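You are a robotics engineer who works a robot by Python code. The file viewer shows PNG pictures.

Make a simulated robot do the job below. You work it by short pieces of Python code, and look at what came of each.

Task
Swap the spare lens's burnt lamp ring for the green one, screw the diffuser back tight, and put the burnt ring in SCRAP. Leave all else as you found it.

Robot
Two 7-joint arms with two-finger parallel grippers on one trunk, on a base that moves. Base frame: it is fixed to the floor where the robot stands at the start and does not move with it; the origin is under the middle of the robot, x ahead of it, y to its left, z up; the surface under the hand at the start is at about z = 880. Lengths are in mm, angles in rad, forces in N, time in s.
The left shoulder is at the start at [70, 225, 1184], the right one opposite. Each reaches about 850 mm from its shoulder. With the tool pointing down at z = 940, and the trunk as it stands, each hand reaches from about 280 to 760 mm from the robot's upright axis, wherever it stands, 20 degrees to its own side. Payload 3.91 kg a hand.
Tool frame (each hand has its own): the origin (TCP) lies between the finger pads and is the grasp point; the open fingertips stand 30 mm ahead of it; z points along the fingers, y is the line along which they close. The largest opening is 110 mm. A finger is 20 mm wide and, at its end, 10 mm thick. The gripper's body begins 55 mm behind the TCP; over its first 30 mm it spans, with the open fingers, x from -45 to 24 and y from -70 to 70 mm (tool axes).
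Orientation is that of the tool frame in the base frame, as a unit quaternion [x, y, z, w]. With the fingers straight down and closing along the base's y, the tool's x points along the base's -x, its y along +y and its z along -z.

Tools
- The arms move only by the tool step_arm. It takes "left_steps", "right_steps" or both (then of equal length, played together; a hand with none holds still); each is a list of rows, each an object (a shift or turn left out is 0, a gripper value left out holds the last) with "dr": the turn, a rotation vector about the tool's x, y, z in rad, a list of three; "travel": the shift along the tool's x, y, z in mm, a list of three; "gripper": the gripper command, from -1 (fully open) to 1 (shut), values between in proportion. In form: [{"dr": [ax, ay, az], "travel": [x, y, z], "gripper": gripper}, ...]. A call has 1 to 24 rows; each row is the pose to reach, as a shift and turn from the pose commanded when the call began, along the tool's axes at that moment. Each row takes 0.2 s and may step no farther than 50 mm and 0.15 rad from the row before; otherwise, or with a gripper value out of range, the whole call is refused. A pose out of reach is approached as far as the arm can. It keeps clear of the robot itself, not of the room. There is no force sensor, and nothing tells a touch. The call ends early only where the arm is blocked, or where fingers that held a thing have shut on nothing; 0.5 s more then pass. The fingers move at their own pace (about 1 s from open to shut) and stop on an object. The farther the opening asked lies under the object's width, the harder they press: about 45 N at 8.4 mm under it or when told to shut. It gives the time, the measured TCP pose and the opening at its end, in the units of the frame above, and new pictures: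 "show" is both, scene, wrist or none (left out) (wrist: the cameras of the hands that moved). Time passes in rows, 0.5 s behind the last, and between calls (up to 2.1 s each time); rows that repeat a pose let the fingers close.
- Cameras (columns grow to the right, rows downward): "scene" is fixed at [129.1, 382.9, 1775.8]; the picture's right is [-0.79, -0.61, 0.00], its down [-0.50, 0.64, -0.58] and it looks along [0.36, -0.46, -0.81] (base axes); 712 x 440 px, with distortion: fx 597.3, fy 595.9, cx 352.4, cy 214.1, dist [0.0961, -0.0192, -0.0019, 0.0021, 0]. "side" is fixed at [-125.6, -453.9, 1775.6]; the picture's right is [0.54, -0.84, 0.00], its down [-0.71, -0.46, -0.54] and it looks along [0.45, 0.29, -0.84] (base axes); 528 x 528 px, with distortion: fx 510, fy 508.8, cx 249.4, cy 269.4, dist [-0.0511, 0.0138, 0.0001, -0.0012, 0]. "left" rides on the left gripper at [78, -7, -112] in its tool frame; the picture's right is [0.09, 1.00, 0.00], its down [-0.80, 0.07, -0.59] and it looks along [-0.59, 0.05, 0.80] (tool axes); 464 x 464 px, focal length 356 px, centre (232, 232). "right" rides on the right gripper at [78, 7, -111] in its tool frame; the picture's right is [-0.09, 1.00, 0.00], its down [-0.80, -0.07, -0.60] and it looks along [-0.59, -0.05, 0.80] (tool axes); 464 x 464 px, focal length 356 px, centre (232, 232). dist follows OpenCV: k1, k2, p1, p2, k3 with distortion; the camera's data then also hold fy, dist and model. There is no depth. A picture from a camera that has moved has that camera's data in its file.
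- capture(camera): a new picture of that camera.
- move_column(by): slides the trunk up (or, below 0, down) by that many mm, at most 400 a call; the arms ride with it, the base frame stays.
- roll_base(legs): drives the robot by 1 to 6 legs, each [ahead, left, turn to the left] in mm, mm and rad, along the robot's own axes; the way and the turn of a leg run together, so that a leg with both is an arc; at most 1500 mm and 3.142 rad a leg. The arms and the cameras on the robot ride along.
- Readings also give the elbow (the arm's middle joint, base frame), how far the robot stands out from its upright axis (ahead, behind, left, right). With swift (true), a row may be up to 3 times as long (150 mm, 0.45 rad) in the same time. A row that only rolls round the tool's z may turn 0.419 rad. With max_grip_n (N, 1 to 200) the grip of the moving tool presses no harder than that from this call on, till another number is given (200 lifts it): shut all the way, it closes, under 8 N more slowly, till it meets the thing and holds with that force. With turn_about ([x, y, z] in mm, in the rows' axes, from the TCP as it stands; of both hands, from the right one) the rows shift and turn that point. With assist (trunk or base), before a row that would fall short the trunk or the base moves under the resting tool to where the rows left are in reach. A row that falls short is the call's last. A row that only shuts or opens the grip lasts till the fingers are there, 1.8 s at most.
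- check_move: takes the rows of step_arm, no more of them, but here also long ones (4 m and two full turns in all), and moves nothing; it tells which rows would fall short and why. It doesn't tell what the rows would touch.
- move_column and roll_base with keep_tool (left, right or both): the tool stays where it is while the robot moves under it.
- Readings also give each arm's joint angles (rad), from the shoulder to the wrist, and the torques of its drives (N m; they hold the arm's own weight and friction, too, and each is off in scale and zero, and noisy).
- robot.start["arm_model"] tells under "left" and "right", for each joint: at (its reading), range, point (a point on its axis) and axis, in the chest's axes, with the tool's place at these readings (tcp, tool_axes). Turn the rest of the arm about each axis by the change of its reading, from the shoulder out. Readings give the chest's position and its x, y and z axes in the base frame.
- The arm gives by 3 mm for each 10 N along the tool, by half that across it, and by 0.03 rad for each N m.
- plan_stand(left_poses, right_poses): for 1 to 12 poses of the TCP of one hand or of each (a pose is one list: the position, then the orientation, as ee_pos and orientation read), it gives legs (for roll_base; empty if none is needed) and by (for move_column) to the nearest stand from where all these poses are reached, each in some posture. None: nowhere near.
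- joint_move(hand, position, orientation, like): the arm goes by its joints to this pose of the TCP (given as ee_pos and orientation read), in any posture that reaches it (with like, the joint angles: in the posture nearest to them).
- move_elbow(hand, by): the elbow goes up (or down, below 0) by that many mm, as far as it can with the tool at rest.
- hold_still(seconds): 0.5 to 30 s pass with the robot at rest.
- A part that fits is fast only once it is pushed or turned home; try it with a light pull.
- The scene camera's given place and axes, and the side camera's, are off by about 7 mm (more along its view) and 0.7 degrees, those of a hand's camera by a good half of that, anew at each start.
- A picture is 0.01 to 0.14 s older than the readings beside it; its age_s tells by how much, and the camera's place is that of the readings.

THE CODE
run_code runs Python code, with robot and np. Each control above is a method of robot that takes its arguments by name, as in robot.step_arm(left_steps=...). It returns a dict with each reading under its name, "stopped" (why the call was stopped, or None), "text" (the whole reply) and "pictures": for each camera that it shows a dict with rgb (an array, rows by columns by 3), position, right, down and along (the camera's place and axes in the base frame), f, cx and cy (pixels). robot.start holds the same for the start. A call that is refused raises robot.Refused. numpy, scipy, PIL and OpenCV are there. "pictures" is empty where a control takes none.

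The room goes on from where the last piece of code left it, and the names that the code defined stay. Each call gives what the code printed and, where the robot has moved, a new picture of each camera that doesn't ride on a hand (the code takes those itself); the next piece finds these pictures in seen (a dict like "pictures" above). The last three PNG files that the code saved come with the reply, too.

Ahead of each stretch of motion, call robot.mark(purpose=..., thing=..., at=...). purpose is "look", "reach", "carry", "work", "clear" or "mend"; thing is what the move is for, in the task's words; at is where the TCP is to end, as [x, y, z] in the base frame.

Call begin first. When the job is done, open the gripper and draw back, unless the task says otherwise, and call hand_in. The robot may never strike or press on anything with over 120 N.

Request:
begin()

```text
The code runs in /workdir/runs/start0.
clock: 0.0
left_ee_pos: [501.7, 99.6, 1171.1]
left_orientation: [0.0, 1.0, 0.0, 0.0]
left_opening: 109.8
left_joint angles: [2.492, 0.236, -2.154, 1.428, -1.461, 0.911, 2.539]
left_joint torques: [11.64, 0.6, 5.4, -4.45, -0.18, -0.05, -0.02]
left_elbow: [256.5, 280.2, 1410.4]
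right_ee_pos: [399.6, -191.5, 1189.5]
right_orientation: [0.0, 1.0, 0.001, 0.0]
right_opening: 109.8
right_joint angles: [-0.309, 2.553, 0.888, 1.909, -1.463, 0.958, 2.578]
right_joint torques: [10.05, 2.62, 4.49, -6.15, -0.04, 0.05, 0.01]
right_elbow: [162.4, -379.7, 1423.7]
trunk travel left (down, up): [-679.0, 261.0]
robot x, y, heading: [0.3, 2.3, 0.003]
stands out: [554.0, 265.0, 356.0, 456.0]
chest position: [4.3, 0.4, 1182.5]
chest axes: [[1.0, 0.0, -0.0037], [0.0, 1.0, 0.0006], [0.0037, -0.0006, 1.0]]
at 0 s; pictures: scene, side
```

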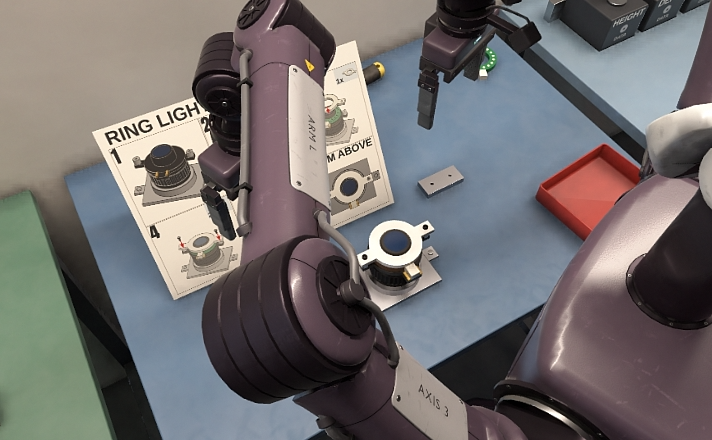

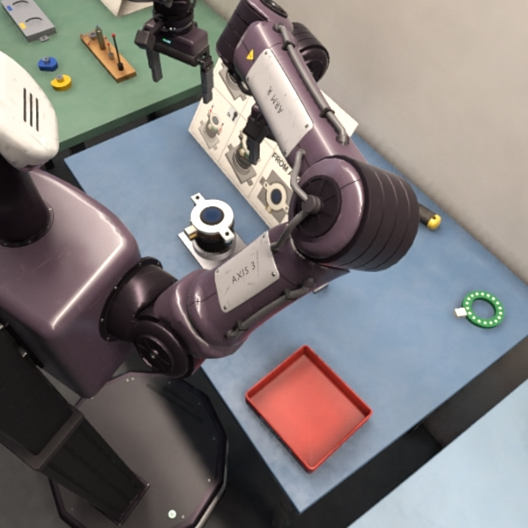

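```python
from PIL import Image
import cv2
print(robot.start.keys())
print(robot.start['text'])
print(robot.start['arm_model'])
def sv(p,name,scale=2,box=None):
    im=Image.fromarray(np.asarray(p['rgb']).astype(np.uint8))
    if box: im=im.crop(box)
    im=im.resize((int(im.width*scale),int(im.height*scale)),Image.LANCZOS)
    im.save(name)
P={}
for c in ['left','right','scene','side']:
    r=robot.capture(camera=c)
    P[c]=r['pictures'][c]
    print(c,{k:v for k,v in P[c].items() if k!='rgb'})
sv(P['left'],'l.png');sv(P['right'],'r.png');sv(P['scene'],'s.png',2)
```

```text
dict_keys(['stopped', 'text', 'clock', 'left_ee_pos', 'left_orientation', 'left_opening', 'left_joint angles', 'left_joint torques', 'left_elbow', 'right_ee_pos', 'right_orientation', 'right_opening', 'right_joint angles', 'right_joint torques', 'right_elbow', 'trunk travel left (down, up)', 'robot x, y, heading', 'stands out', 'chest position', 'chest axes', 'pictures', 'arm_model'])
clock: 0.0
left_ee_pos: [501.7, 99.6, 1171.1]
left_orientation: [0.0, 1.0, 0.0, 0.0]
left_opening: 109.8
left_joint angles: [2.492, 0.236, -2.154, 1.428, -1.461, 0.911, 2.539]
left_joint torques: [11.64, 0.6, 5.4, -4.45, -0.18, -0.05, -0.02]
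left_elbow: [256.5, 280.2, 1410.4]
right_ee_pos: [399.6, -191.5, 1189.5]
right_orientation: [0.0, 1.0, 0.001, 0.0]
right_opening: 109.8
right_joint angles: [-0.309, 2.553, 0.888, 1.909, -1.463, 0.958, 2.578]
right_joint torques: [10.05, 2.62, 4.49, -6.15, -0.04, 0.05, 0.01]
right_elbow: [162.4, -379.7, 1423.7]
trunk travel left (down, up): [-679.0, 261.0]
robot x, y, heading: [0.3, 2.3, 0.003]
stands out: [554.0, 265.0, 356.0, 456.0]
chest position: [4.3, 0.4, 1182.5]
chest axes: [[1.0, 0.0, -0.0037], [0.0, 1.0, 0.0006], [0.0037, -0.0006, 1.0]]
{'left': {'at': [2.49198, 0.23614, -2.15321, 1.4282, -1.46119, 0.91071, 2.53945], 'range': [[-1.15192, 2.96706], [-0.40143, 2.56563], [-2.56563, 2.56563], [0.03491, 2.51327], [-1.46608, 1.46608], [-2.00713, 2.00713], [-3.00197, 3.00197]], 'point': [[65.7, 155.7, 0.3], [65.7, 225.7, 0.3], [118.3, 246.8, 70.2], [252.4, 279.8, 229.7], [443.2, 67.2, 227.7], [492.3, 100.7, 182.0], [492.7, 100.7, 127.0]], 'axis': [[0.0, -1.0, 0.0006], [-0.7985, 0.0003, 0.602], [-0.5853, -0.2345, -0.7762], [0.5893, 0.5345, -0.6058], [-0.5002, -0.3475, -0.7931], [-0.5662, 0.8243, -0.0041], [-0.0066, 0.0005, 1.0]], 'slides': [False, False, False, False, False, False, False], 'tcp': [493.6, 100.6, -8.0], 'tool_axes': [[-1.0, 0.0002, -0.0066], [0.0002, 1.0, -0.0005], [0.0066, -0.0005, -1.0]]}, 'right': {'at': [-0.30927, 2.55377, 0.88855, 1.90956, -1.46293, 0.95888, 2.5782], 'range': [[-1.15192, 2.96706], [-0.40143, 2.56563], [-2.56563, 2.56563], [0.03491, 2.51327], [-1.46608, 1.46608], [-2.00713, 2.00713], [-3.00197, 3.00197]], 'point': [[65.7, -154.3, 0.5], [65.7, -224.3, 0.6], [88.2, -274.2, 72.0], [155.4, -377.6, 243.1], [337.7, -157.7, 243.7], [389.9, -190.4, 200.9], [390.4, -190.3, 145.9]], 'axis': [[0.0, -1.0, 0.0006], [-0.9537, 0.0002, 0.3009], [0.2504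, -0.5541, 0.7939], [-0.635, 0.525, 0.5667], [0.479, -0.3079, 0.822], [0.5341, 0.8454, 0.0054], [0.0081, 0.0013, -1.0]], 'slides': [False, False, False, False, False, False, False], 'tcp': [391.5, -190.1, 11.0], 'tool_axes': [[-1.0, 0.0001, -0.0081], [0.0001, 1.0, 0.0013], [0.0081, 0.0013, -1.0]]}}
left {'position': array([ 423.8,   91.6, 1284.4]), 'right': array([-8.770e-02,  9.961e-01, -3.000e-04]), 'down': array([0.8017, 0.0708, 0.5934]), 'along': array([ 0.5911,  0.0518, -0.8049]), 'f': 356.0, 'cx': 232.0, 'cy': 232.0, 'age_s': 0.016}
right {'position': array([ 320.8, -184.6, 1303.1]), 'right': array([0.0869, 0.9962, 0.0026]), 'down': array([ 0.8   , -0.0714,  0.5958]), 'along': array([ 0.5937, -0.0497, -0.8032]), 'f': 356.0, 'cx': 232.0, 'cy': 232.0, 'age_s': 0.034}
scene {'position': array([ 129.1,  382.9, 1775.8]), 'right': array([-0.7908, -0.6121,  0.    ]), 'down': array([-0.498 ,  0.6435, -0.5813]), 'along': array([ 0.3558, -0.4597, -0.8137]), 'f': 597.3, 'cx': 352.4, 'cy': 214.1, 'fy': 595.9, 'dist': array([ 0.0961, -0.0192, -0.0019,  0.0021,  0.    ]), 'model': 'radial', 'age_s': 0.117}
side {'position': array([-125.6, -453.9, 1775.6]), 'right': array([ 0.542 , -0.8404,  0.    ]), 'down': array([-0.7087, -0.4571, -0.5375]), 'along': array([ 0.4517,  0.2913, -0.8433]), 'f': 510.0, 'cx': 249.4, 'cy': 269.4, 'fy': 508.8, 'dist': array([-0.0511,  0.0138,  0.0001, -0.0012,  0.    ]), 'model': 'radial', 'age_s': 0.051}
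at 0 s; pictures: l.png, r.png, s.png
```

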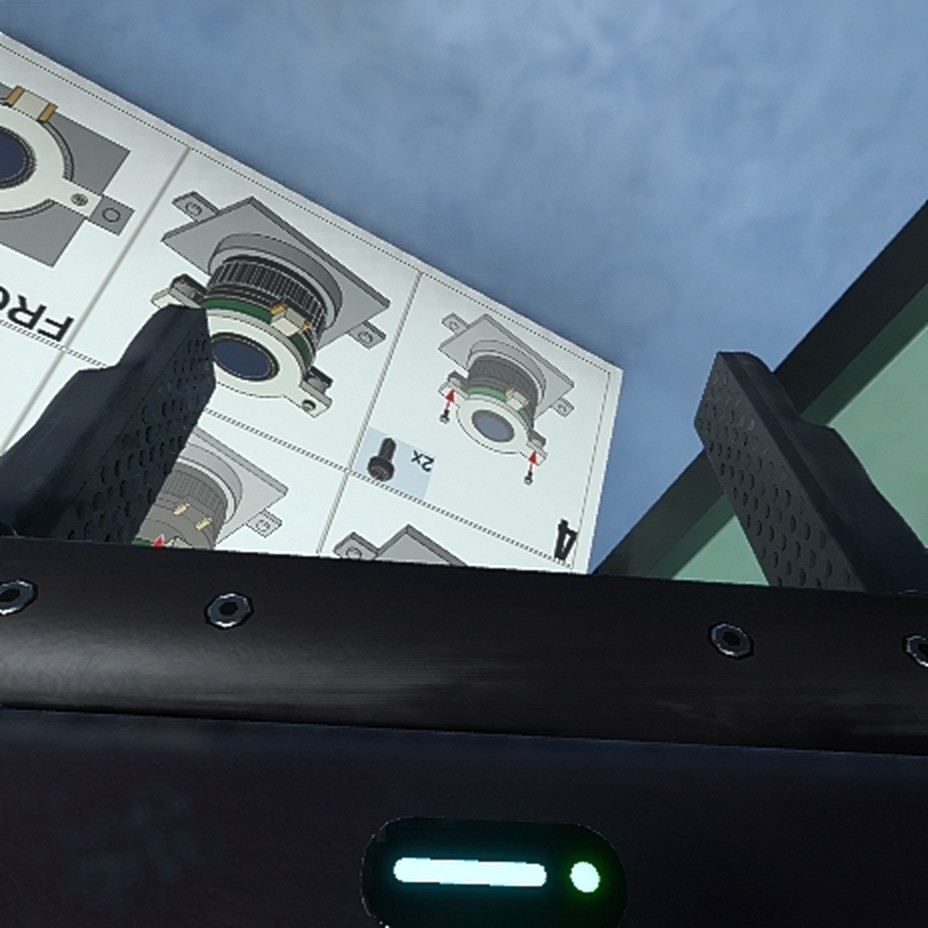

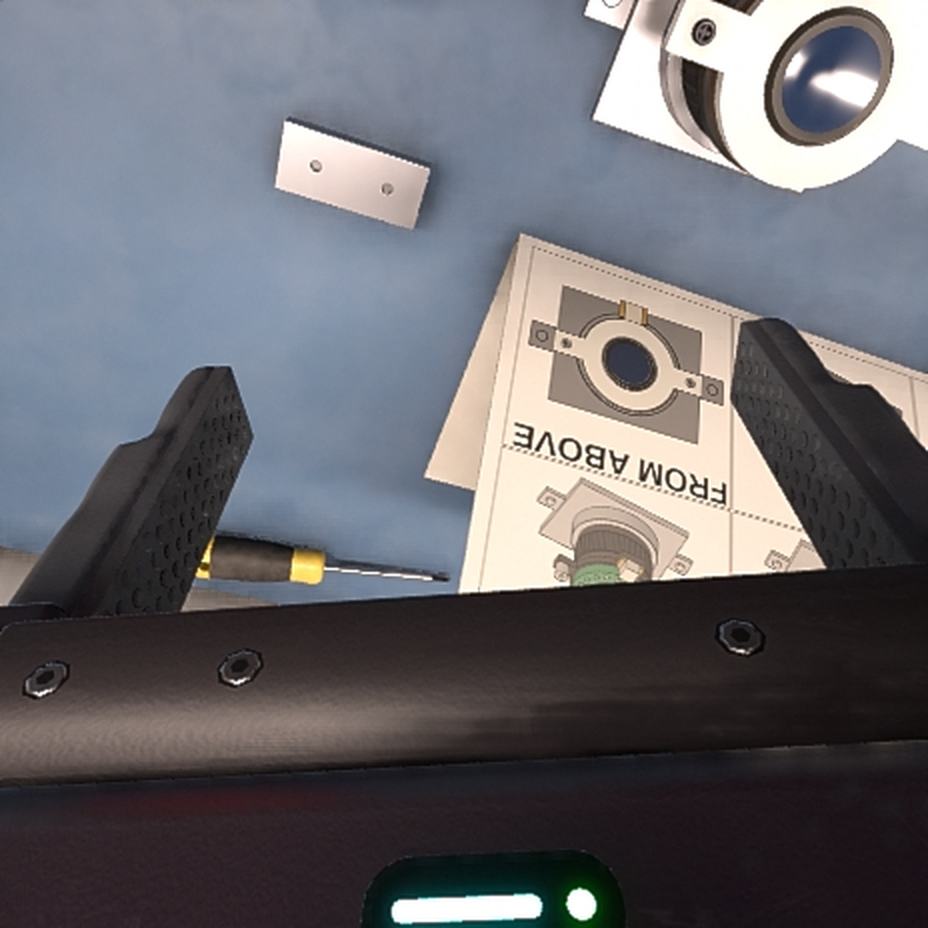

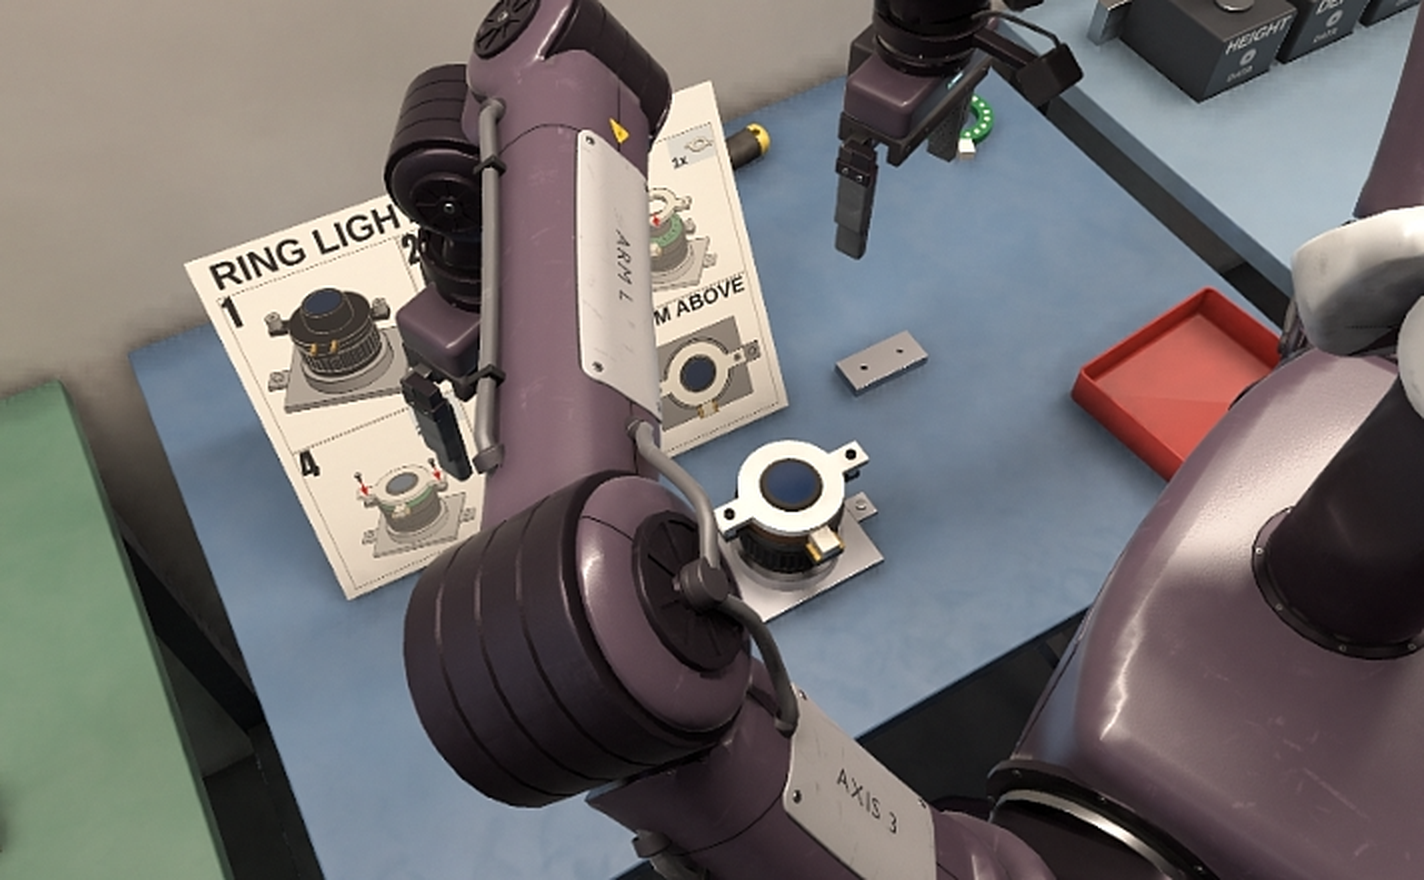

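```python
sv(P['scene'],'a.png',8,(345,195,455,315))
sv(P['side'],'b.png',8,(165,175,265,285))
sv(P['right'],'c.png',5,(270,0,464,130))
```

```text
at 0 s; pictures: a.png, b.png, c.png
```

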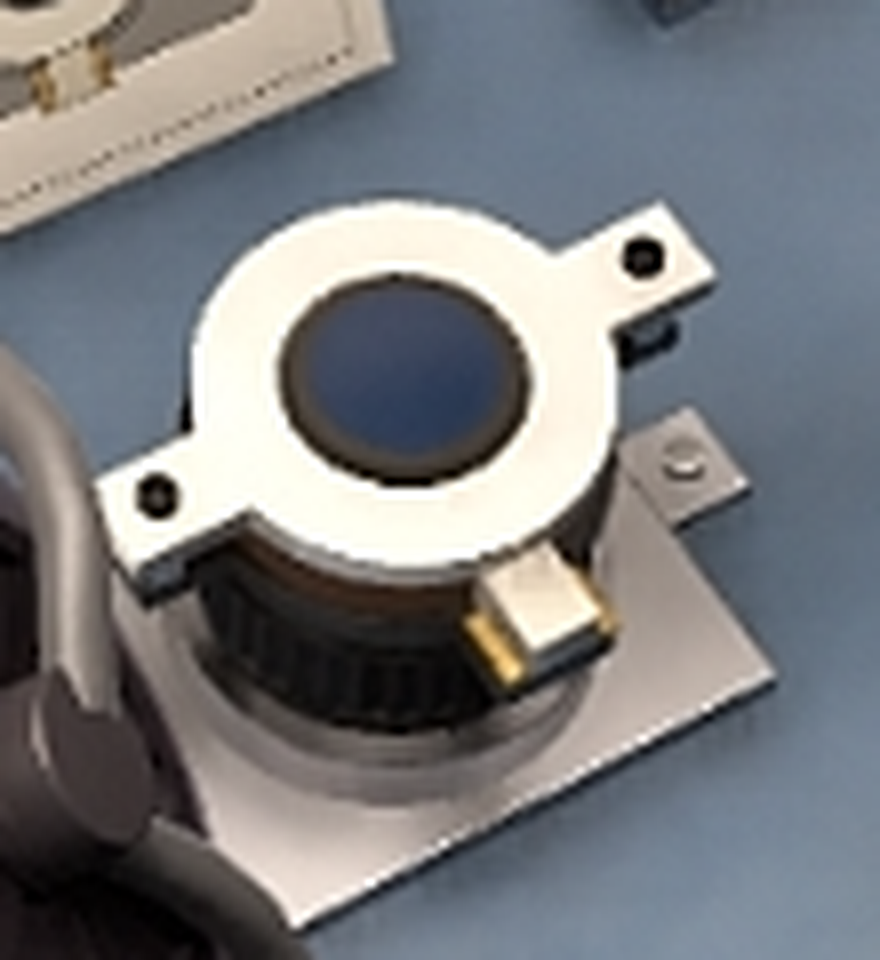

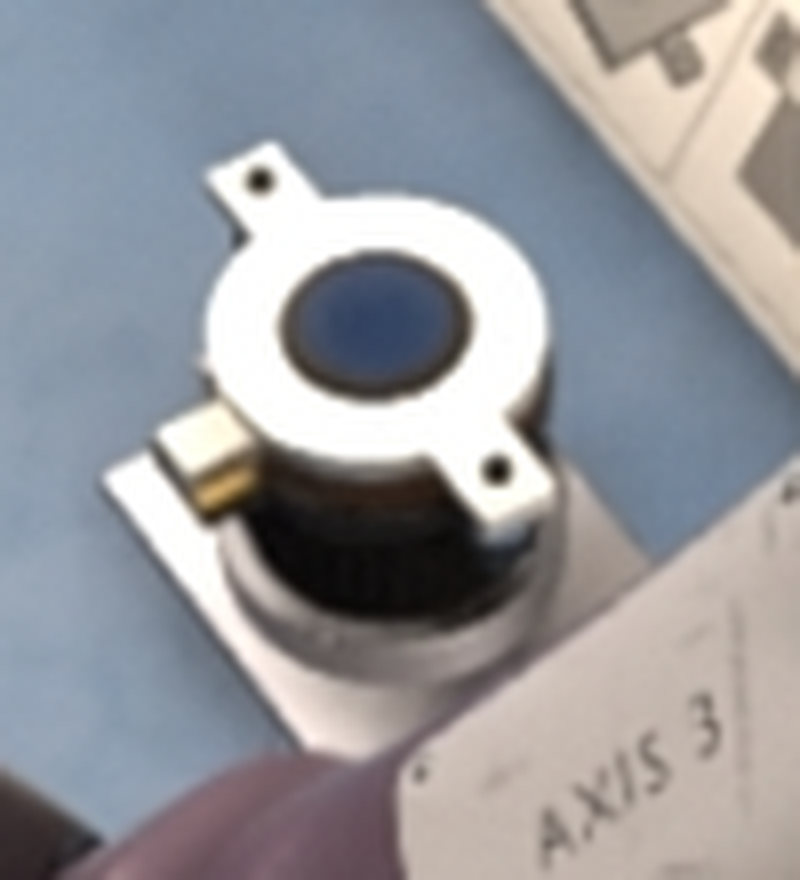

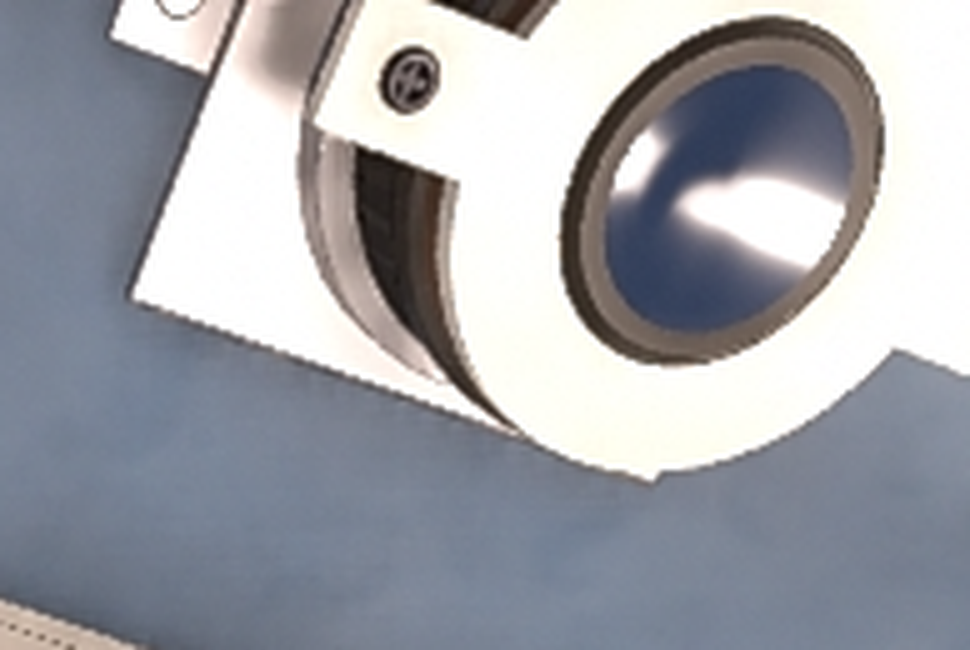

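```python
sv(P['side'],'a.png',2)
sv(P['scene'],'b.png',5,(85,95,255,305))
im=Image.fromarray(P['left']['rgb']).crop((0,20,330,300)).rotate(180).resize((1320,1120),Image.LANCZOS); im.save('c.png')
```

```text
at 0 s; pictures: a.png, b.png, c.png
```

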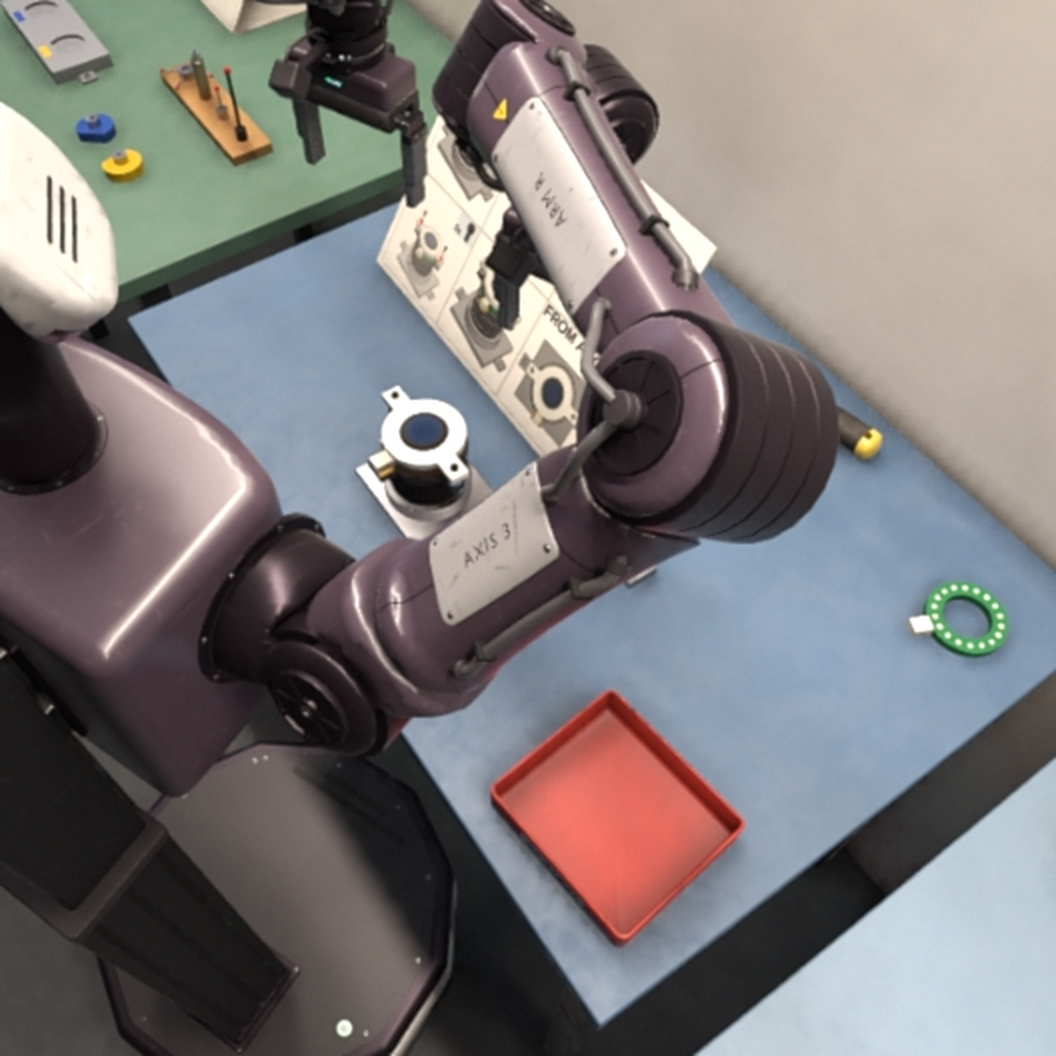

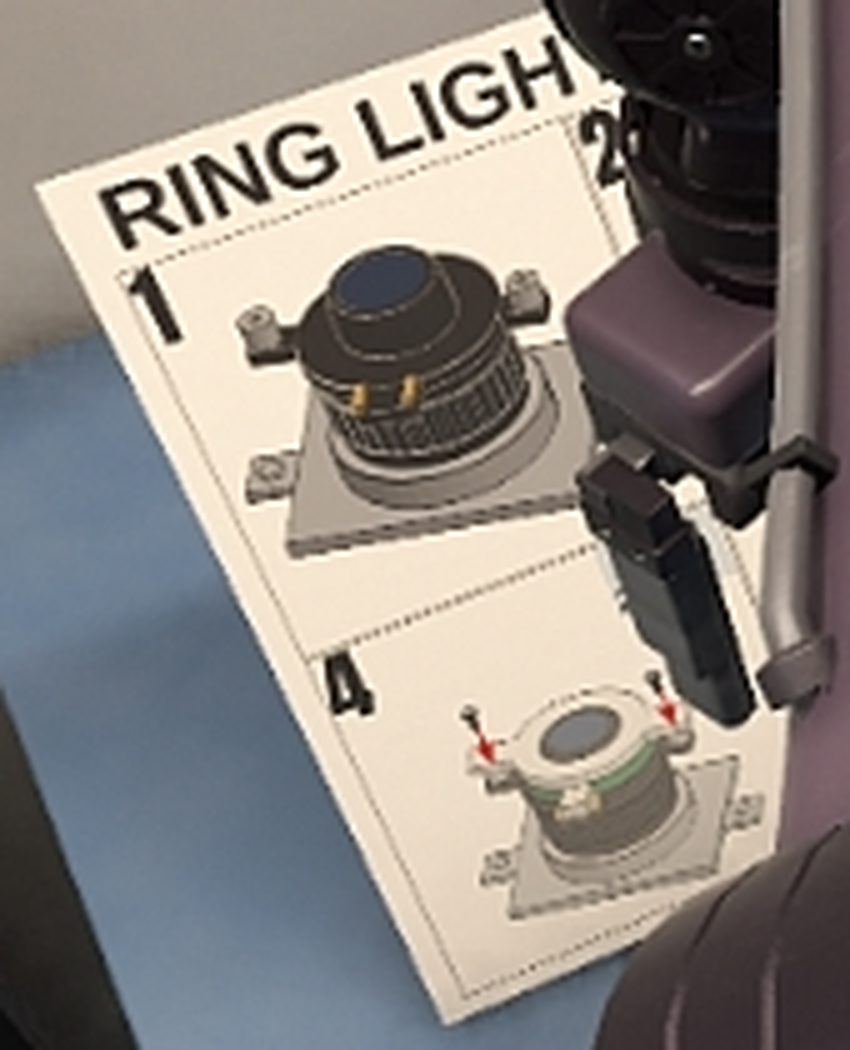

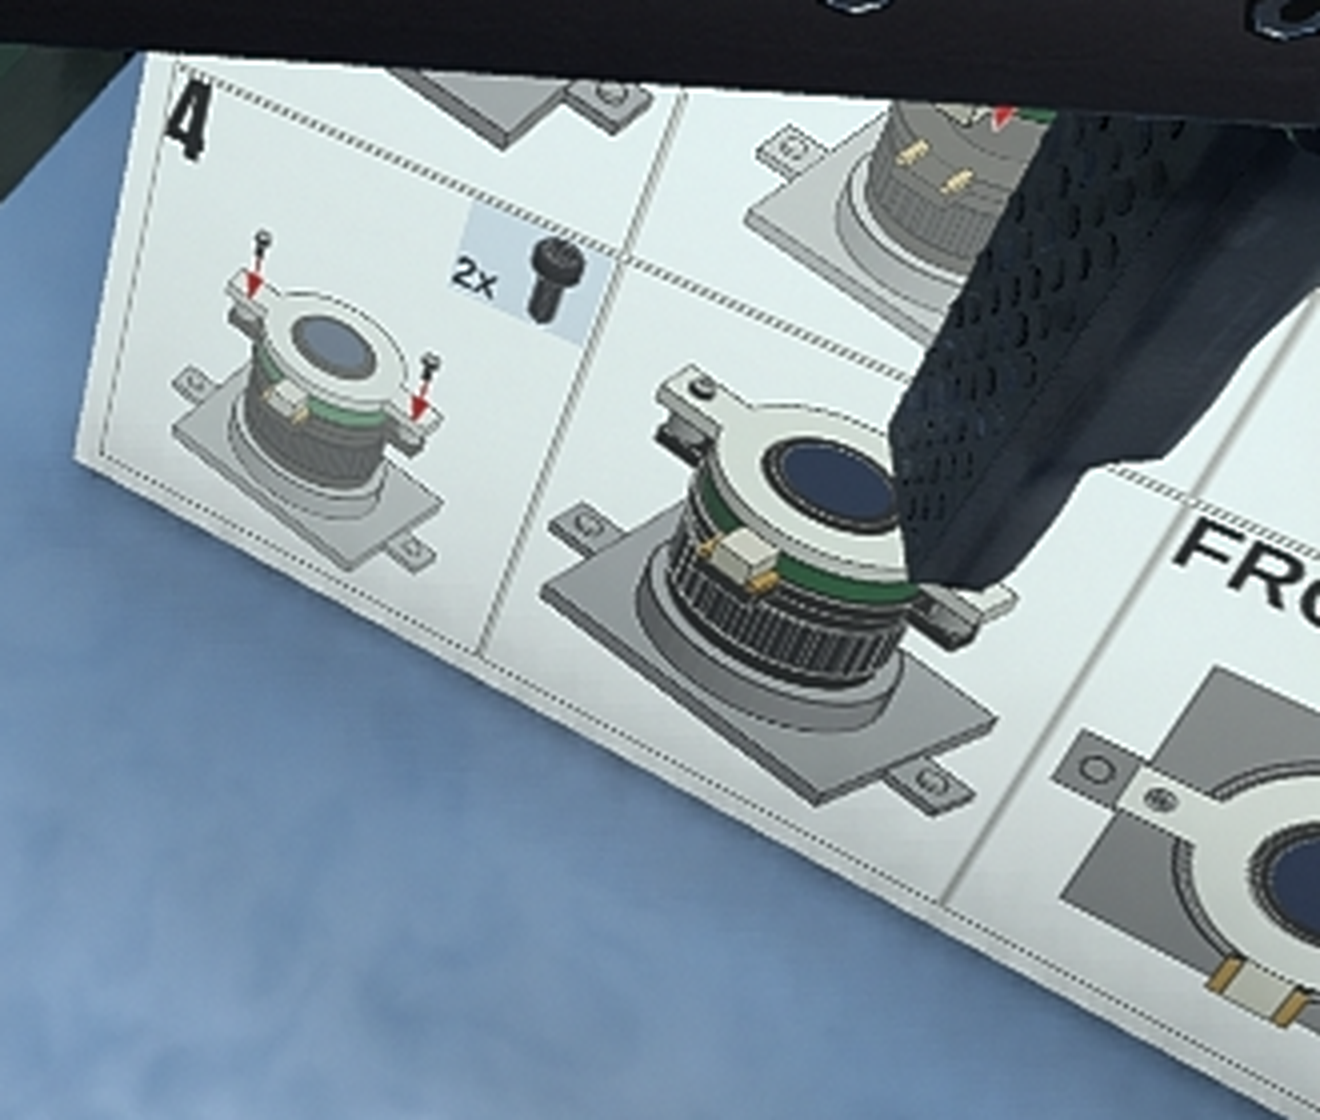

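```python
from scipy.spatial.transform import Rotation as Rot
np.set_printoptions(precision=2,suppress=True,linewidth=160)
def K(p):
    return np.array([[p['f'],0,p['cx']],[0,p.get('fy',p['f']),p['cy']],[0,0,1.]])
def Rc(p):
    M=np.array([p['right'],p['down'],p['along']],float)
    u,s,vt=np.linalg.svd(M); return u@vt
def ray(p,u,v):
    d=np.asarray(p.get('dist',np.zeros(5)),float)
    n=cv2.undistortPoints(np.array([[[u,v]]],float),K(p),d)[0,0]
    w=Rc(p).T@np.array([n[0],n[1],1.]); return np.array(p['position'],float),w/np.linalg.norm(w)
def proj(p,X):
    X=np.atleast_2d(np.asarray(X,float)); Xc=(X-p['position'])@Rc(p).T
    d=np.asarray(p.get('dist',np.zeros(5)),float)
    uv,_=cv2.projectPoints(Xc,np.zeros(3),np.zeros(3),K(p),d); return uv.reshape(-1,2).squeeze()
def onz(p,u,v,z):
    o,w=ray(p,u,v); return o+w*(z-o[2])/w[2]
def tri(obs):
    A=np.zeros((3,3));b=np.zeros(3);rs=[ray(*o) for o in obs]
    for o,w in rs:
        M=np.eye(3)-np.outer(w,w);A+=M;b+=M@o
    X=np.linalg.solve(A,b)
    return X,[round(float(np.linalg.norm(np.cross(X-o,w))),2) for o,w in rs]
S,D,Rr,Ll=P['scene'],P['side'],P['right'],P['left']
print('lens',tri([(S,345+405/8,195+378/8),(D,165+377/8,175+322/8),(Rr,270+730/5,195/5)]))
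print('screwR',tri([(S,345+643/8,195+257/8),(D,165+497/8,175+470/8),(Rr,270+411/5,80/5)]))
print('screwR',tri([(S,345+643/8,195+257/8),(D,165+497/8,175+470/8)]))
print('screwL',tri([(S,345+158/8,195+497/8),(D,165+260/8,175+180/8)]))
print('tab',tri([(S,345+540/8,195+595/8),(D,165+203/8,175+437/8)]))
print('holes',tri([(S,899/2,351/2),(Rr,316/2,166/2)]),tri([(S,864/2,367/2),(Rr,388/2,189/2)]))
print('card corner',tri([(S,789/2,406/2),(Rr,521/2,234/2)]))
print('card corner L',tri([(S,348/2,599/2),(Ll,622/2,369/2),(D,377/2,260/2)]))
print('card top R',tri([(S,710/2,82/2),(D,717/2,247/2)]))
print('green tab',tri([(S,966/2,148/2),(D,921/2,624/2)]))
print('green ctr',onz(D,966/2,618/2,886))
print('sd end',tri([(S,760/2,138/2),(D,869/2,443/2)]))
print('sd tip',onz(Rr,449/2,577/2,885),onz(Rr,449/2,577/2,893),'handle front',onz(Rr,324/2,567/2,893),onz(Rr,205/2,557/2,893))
for u,v in [(611,692),(744,825),(622,941),(492,792)]: print('tray',onz(D,u/2,v/2,905))
for u,v in [(129,316),(601,1027),(1055,670),(1055,572),(710,268)]: print('table',onz(D,u/2,v/2,880))
for u,v in [(131,353),(1010,88),(840,78)]: print('table',onz(S,u/2,v/2,880))
print('card back',onz(Rr,425/2,477/2,880))
```

```text
lens (array([374.45, -50.94, 994.09]), [10.6, 13.03, 4.92])
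screwR (array([ 353.97, -101.58,  993.82]), [11.12, 13.78, 5.55])
screwR (array([ 352.6 , -104.4 ,  992.12]), [12.14, 12.14])
screwL (array([395.54,  -2.37, 991.25]), [11.58, 11.58])
tab (array([327.84, -34.14, 981.94]), [12.05, 12.05])
holes (array([ 405.83, -262.08,  941.89]), [2.42, 2.42]) (array([ 420.82, -229.53,  939.13]), [2.94, 2.94])
card corner (array([ 454.95, -164.05,  922.  ]), [2.95, 2.95])
card corner L (array([626.28, 204.74, 896.04]), [11.49, 2.7, 12.46])
card top R (array([ 594.44, -233.07, 1150.32]), [11.77, 11.77])
green tab (array([ 498.38, -554.82,  905.59]), [15.53, 15.53])
green ctr [ 524.57 -588.91  886.  ]
sd end (array([ 673.81, -426.99,  915.16]), [15.36, 15.36])
sd tip [ 744.9  -232.99  885.  ] [ 736.78 -232.06  893.  ] handle front [ 716.52 -330.87  893.  ] [ 697.17 -422.55  893.  ]
tray [ 255.42 -331.75  905.  ]
tray [ 208.68 -490.5   905.  ]
tray [  68.1  -448.55  905.  ]
tray [ 115.99 -291.09  905.  ]
table [381.3  410.18 880.  ]
table [   6.4  -466.94  880.  ]
table [ 520.85 -684.1   880.  ]
table [ 632.33 -651.26  880.  ]
table [ 840.61 -148.49  880.  ]
table [1003.73  140.54  880.  ]
table [ 538.05 -710.96  880.  ]
table [ 701.63 -610.52  880.  ]
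card back [ 643.05 -240.97  880.  ]
at 0 s; pictures: none, as the robot has not moved
```

```python
from PIL import ImageDraw
def crop(p,box,scale=8,marks=None,step=10,gamma=1.0,lines=None):
    a=np.asarray(p['rgb']).astype(float)/255
    a=(a**gamma*255).astype(np.uint8)
    box=[int(round(b)) for b in box]
    im=Image.fromarray(a).crop(box); im=im.resize((int(im.width*scale),int(im.height*scale)),Image.BICUBIC)
    d=ImageDraw.Draw(im)
    for u in range((box[0]//step+1)*step,box[2],step):
        x=(u-box[0])*scale; d.line([x,0,x,8],fill=(255,0,255)); d.text((x+2,8),str(u),fill=(255,0,255))
    for v in range((box[1]//step+1)*step,box[3],step):
        y=(v-box[1])*scale; d.line([0,y,8,y],fill=(255,0,255)); d.text((10,y-5),str(v),fill=(255,0,255))
    if marks is not None:
        for u,v in np.atleast_2d(marks):
            x=(u-box[0])*scale;y=(v-box[1])*scale
            d.line([x-5,y,x+5,y],fill=(255,0,0));d.line([x,y-5,x,y+5],fill=(255,0,0))
    if lines is not None:
        for L in lines:
            d.line([((u-box[0])*scale,(v-box[1])*scale) for u,v in L],fill=(0,255,0))
    return im
def side_by(ims,name):
    W=sum(i.width for i in ims);H=max(i.height for i in ims);o=Image.new('RGB',(W,H));x=0
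    for i in ims:o.paste(i,(x,0));x+=i.width
    o.save(name)
r0=robot.capture(camera='right'); print(r0['text']); print(r0.keys())
def T_of(r,h):
    return np.array(r[h+'_ee_pos'],float),Rot.from_quat(r[h+'_orientation'])
def tips(r,h):
    p,R=T_of(r,h);o=r[h+'_opening']/2
    return [p+R.apply([[x,s*y,30] for x,y in [(-10,o),(10,o),(10,o+10),(-10,o+10),(-10,o)]]) for s in (-1,1)]
st=robot.start
side_by([crop(S,(400,60,500,140),7,lines=[proj(S,t) for t in tips(st,'right')],gamma=.6),crop(S,(190,175,270,255),7,lines=[proj(S,t) for t in tips(st,'left')],gamma=.6)],'a.png')
side_by([crop(D,(135,35,225,115),7,lines=[proj(D,t) for t in tips(st,'left')],gamma=.6),crop(D,(220,100,300,180),7,lines=[proj(D,t) for t in tips(st,'right')],gamma=.6)],'b.png')
side_by([crop(Rr,(60,140,150,280),4,lines=[proj(Rr,t) for t in tips(st,'right')],gamma=.6),crop(Rr,(340,140,430,280),4,lines=[proj(Rr,t) for t in tips(st,'right')],gamma=.6),crop(Ll,(40,140,130,280),4,lines=[proj(Ll,t) for t in tips(st,'left')],gamma=.6),crop(Ll,(320,140,410,280),4,lines=[proj(Ll,t) for t in tips(st,'left')],gamma=.6)],'c.png')
```

```text
taken
dict_keys(['stopped', 'text', 'taken', 'pictures'])
at 0 s; pictures: a.png, b.png, c.png
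```

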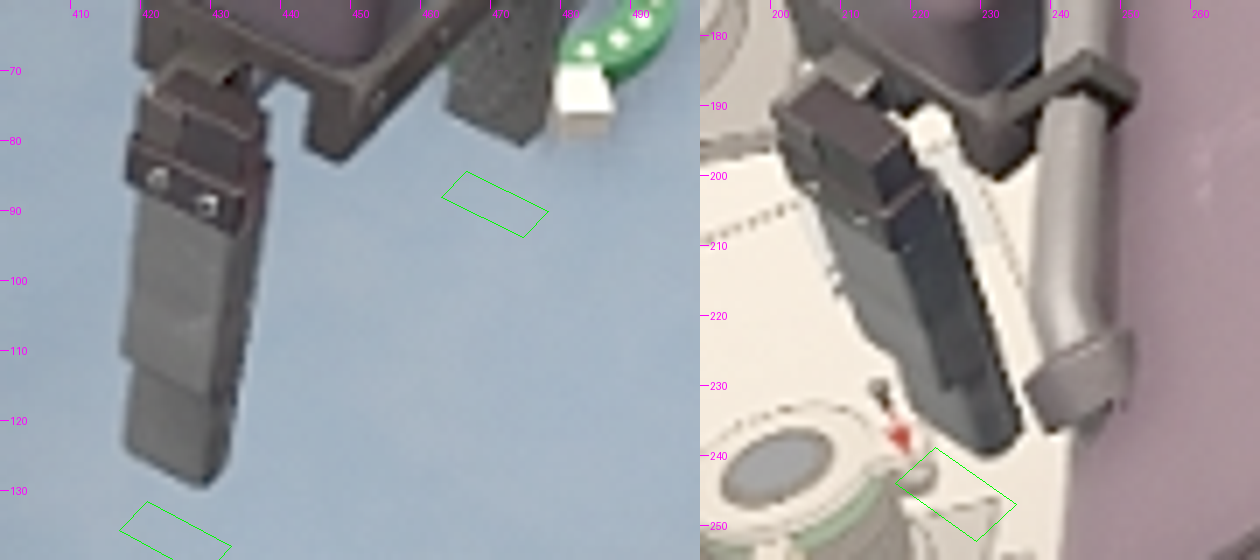

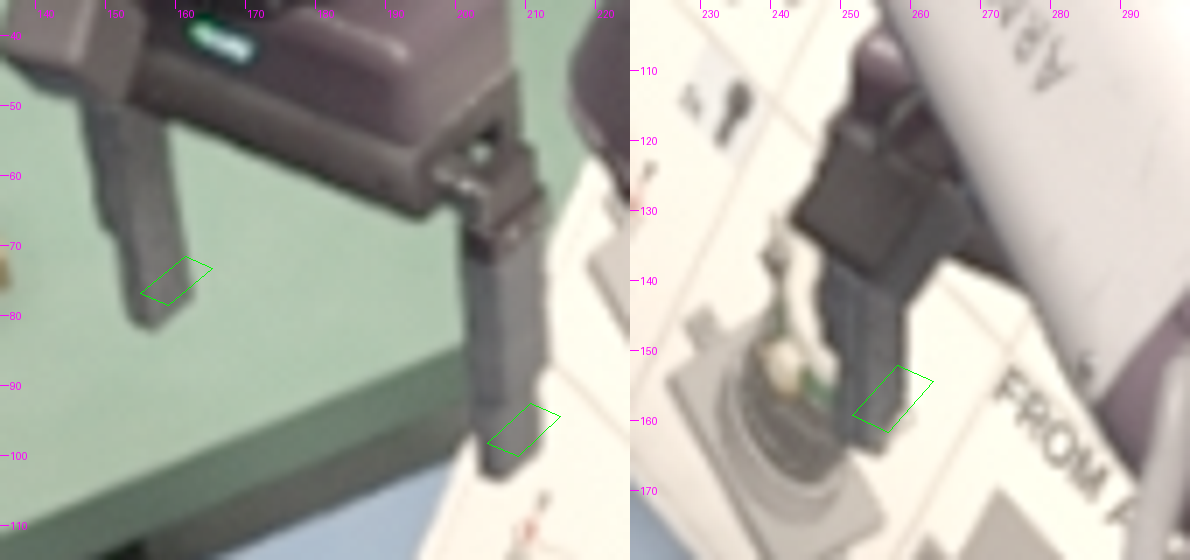

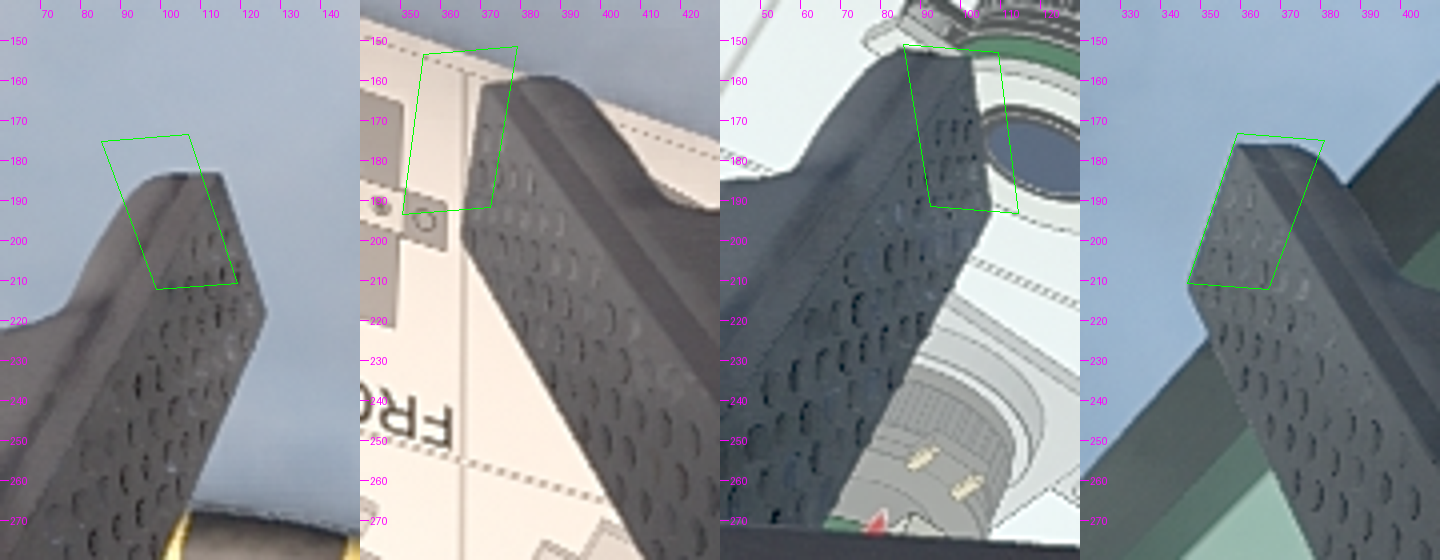

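```python
side_by([crop(S,(410,155,475,205),10),crop(Rr,(130,50,225,125),7)],'a.png')
side_by([crop(Rr,(90,255,235,305),8,gamma=.8)],'b.png')
side_by([crop(S,(355,50,395,95),10),crop(D,(410,195,450,240),10),crop(D,(448,282,512,336),10)],'c.png')
```

```text
at 0 s; pictures: a.png, b.png, c.png
```

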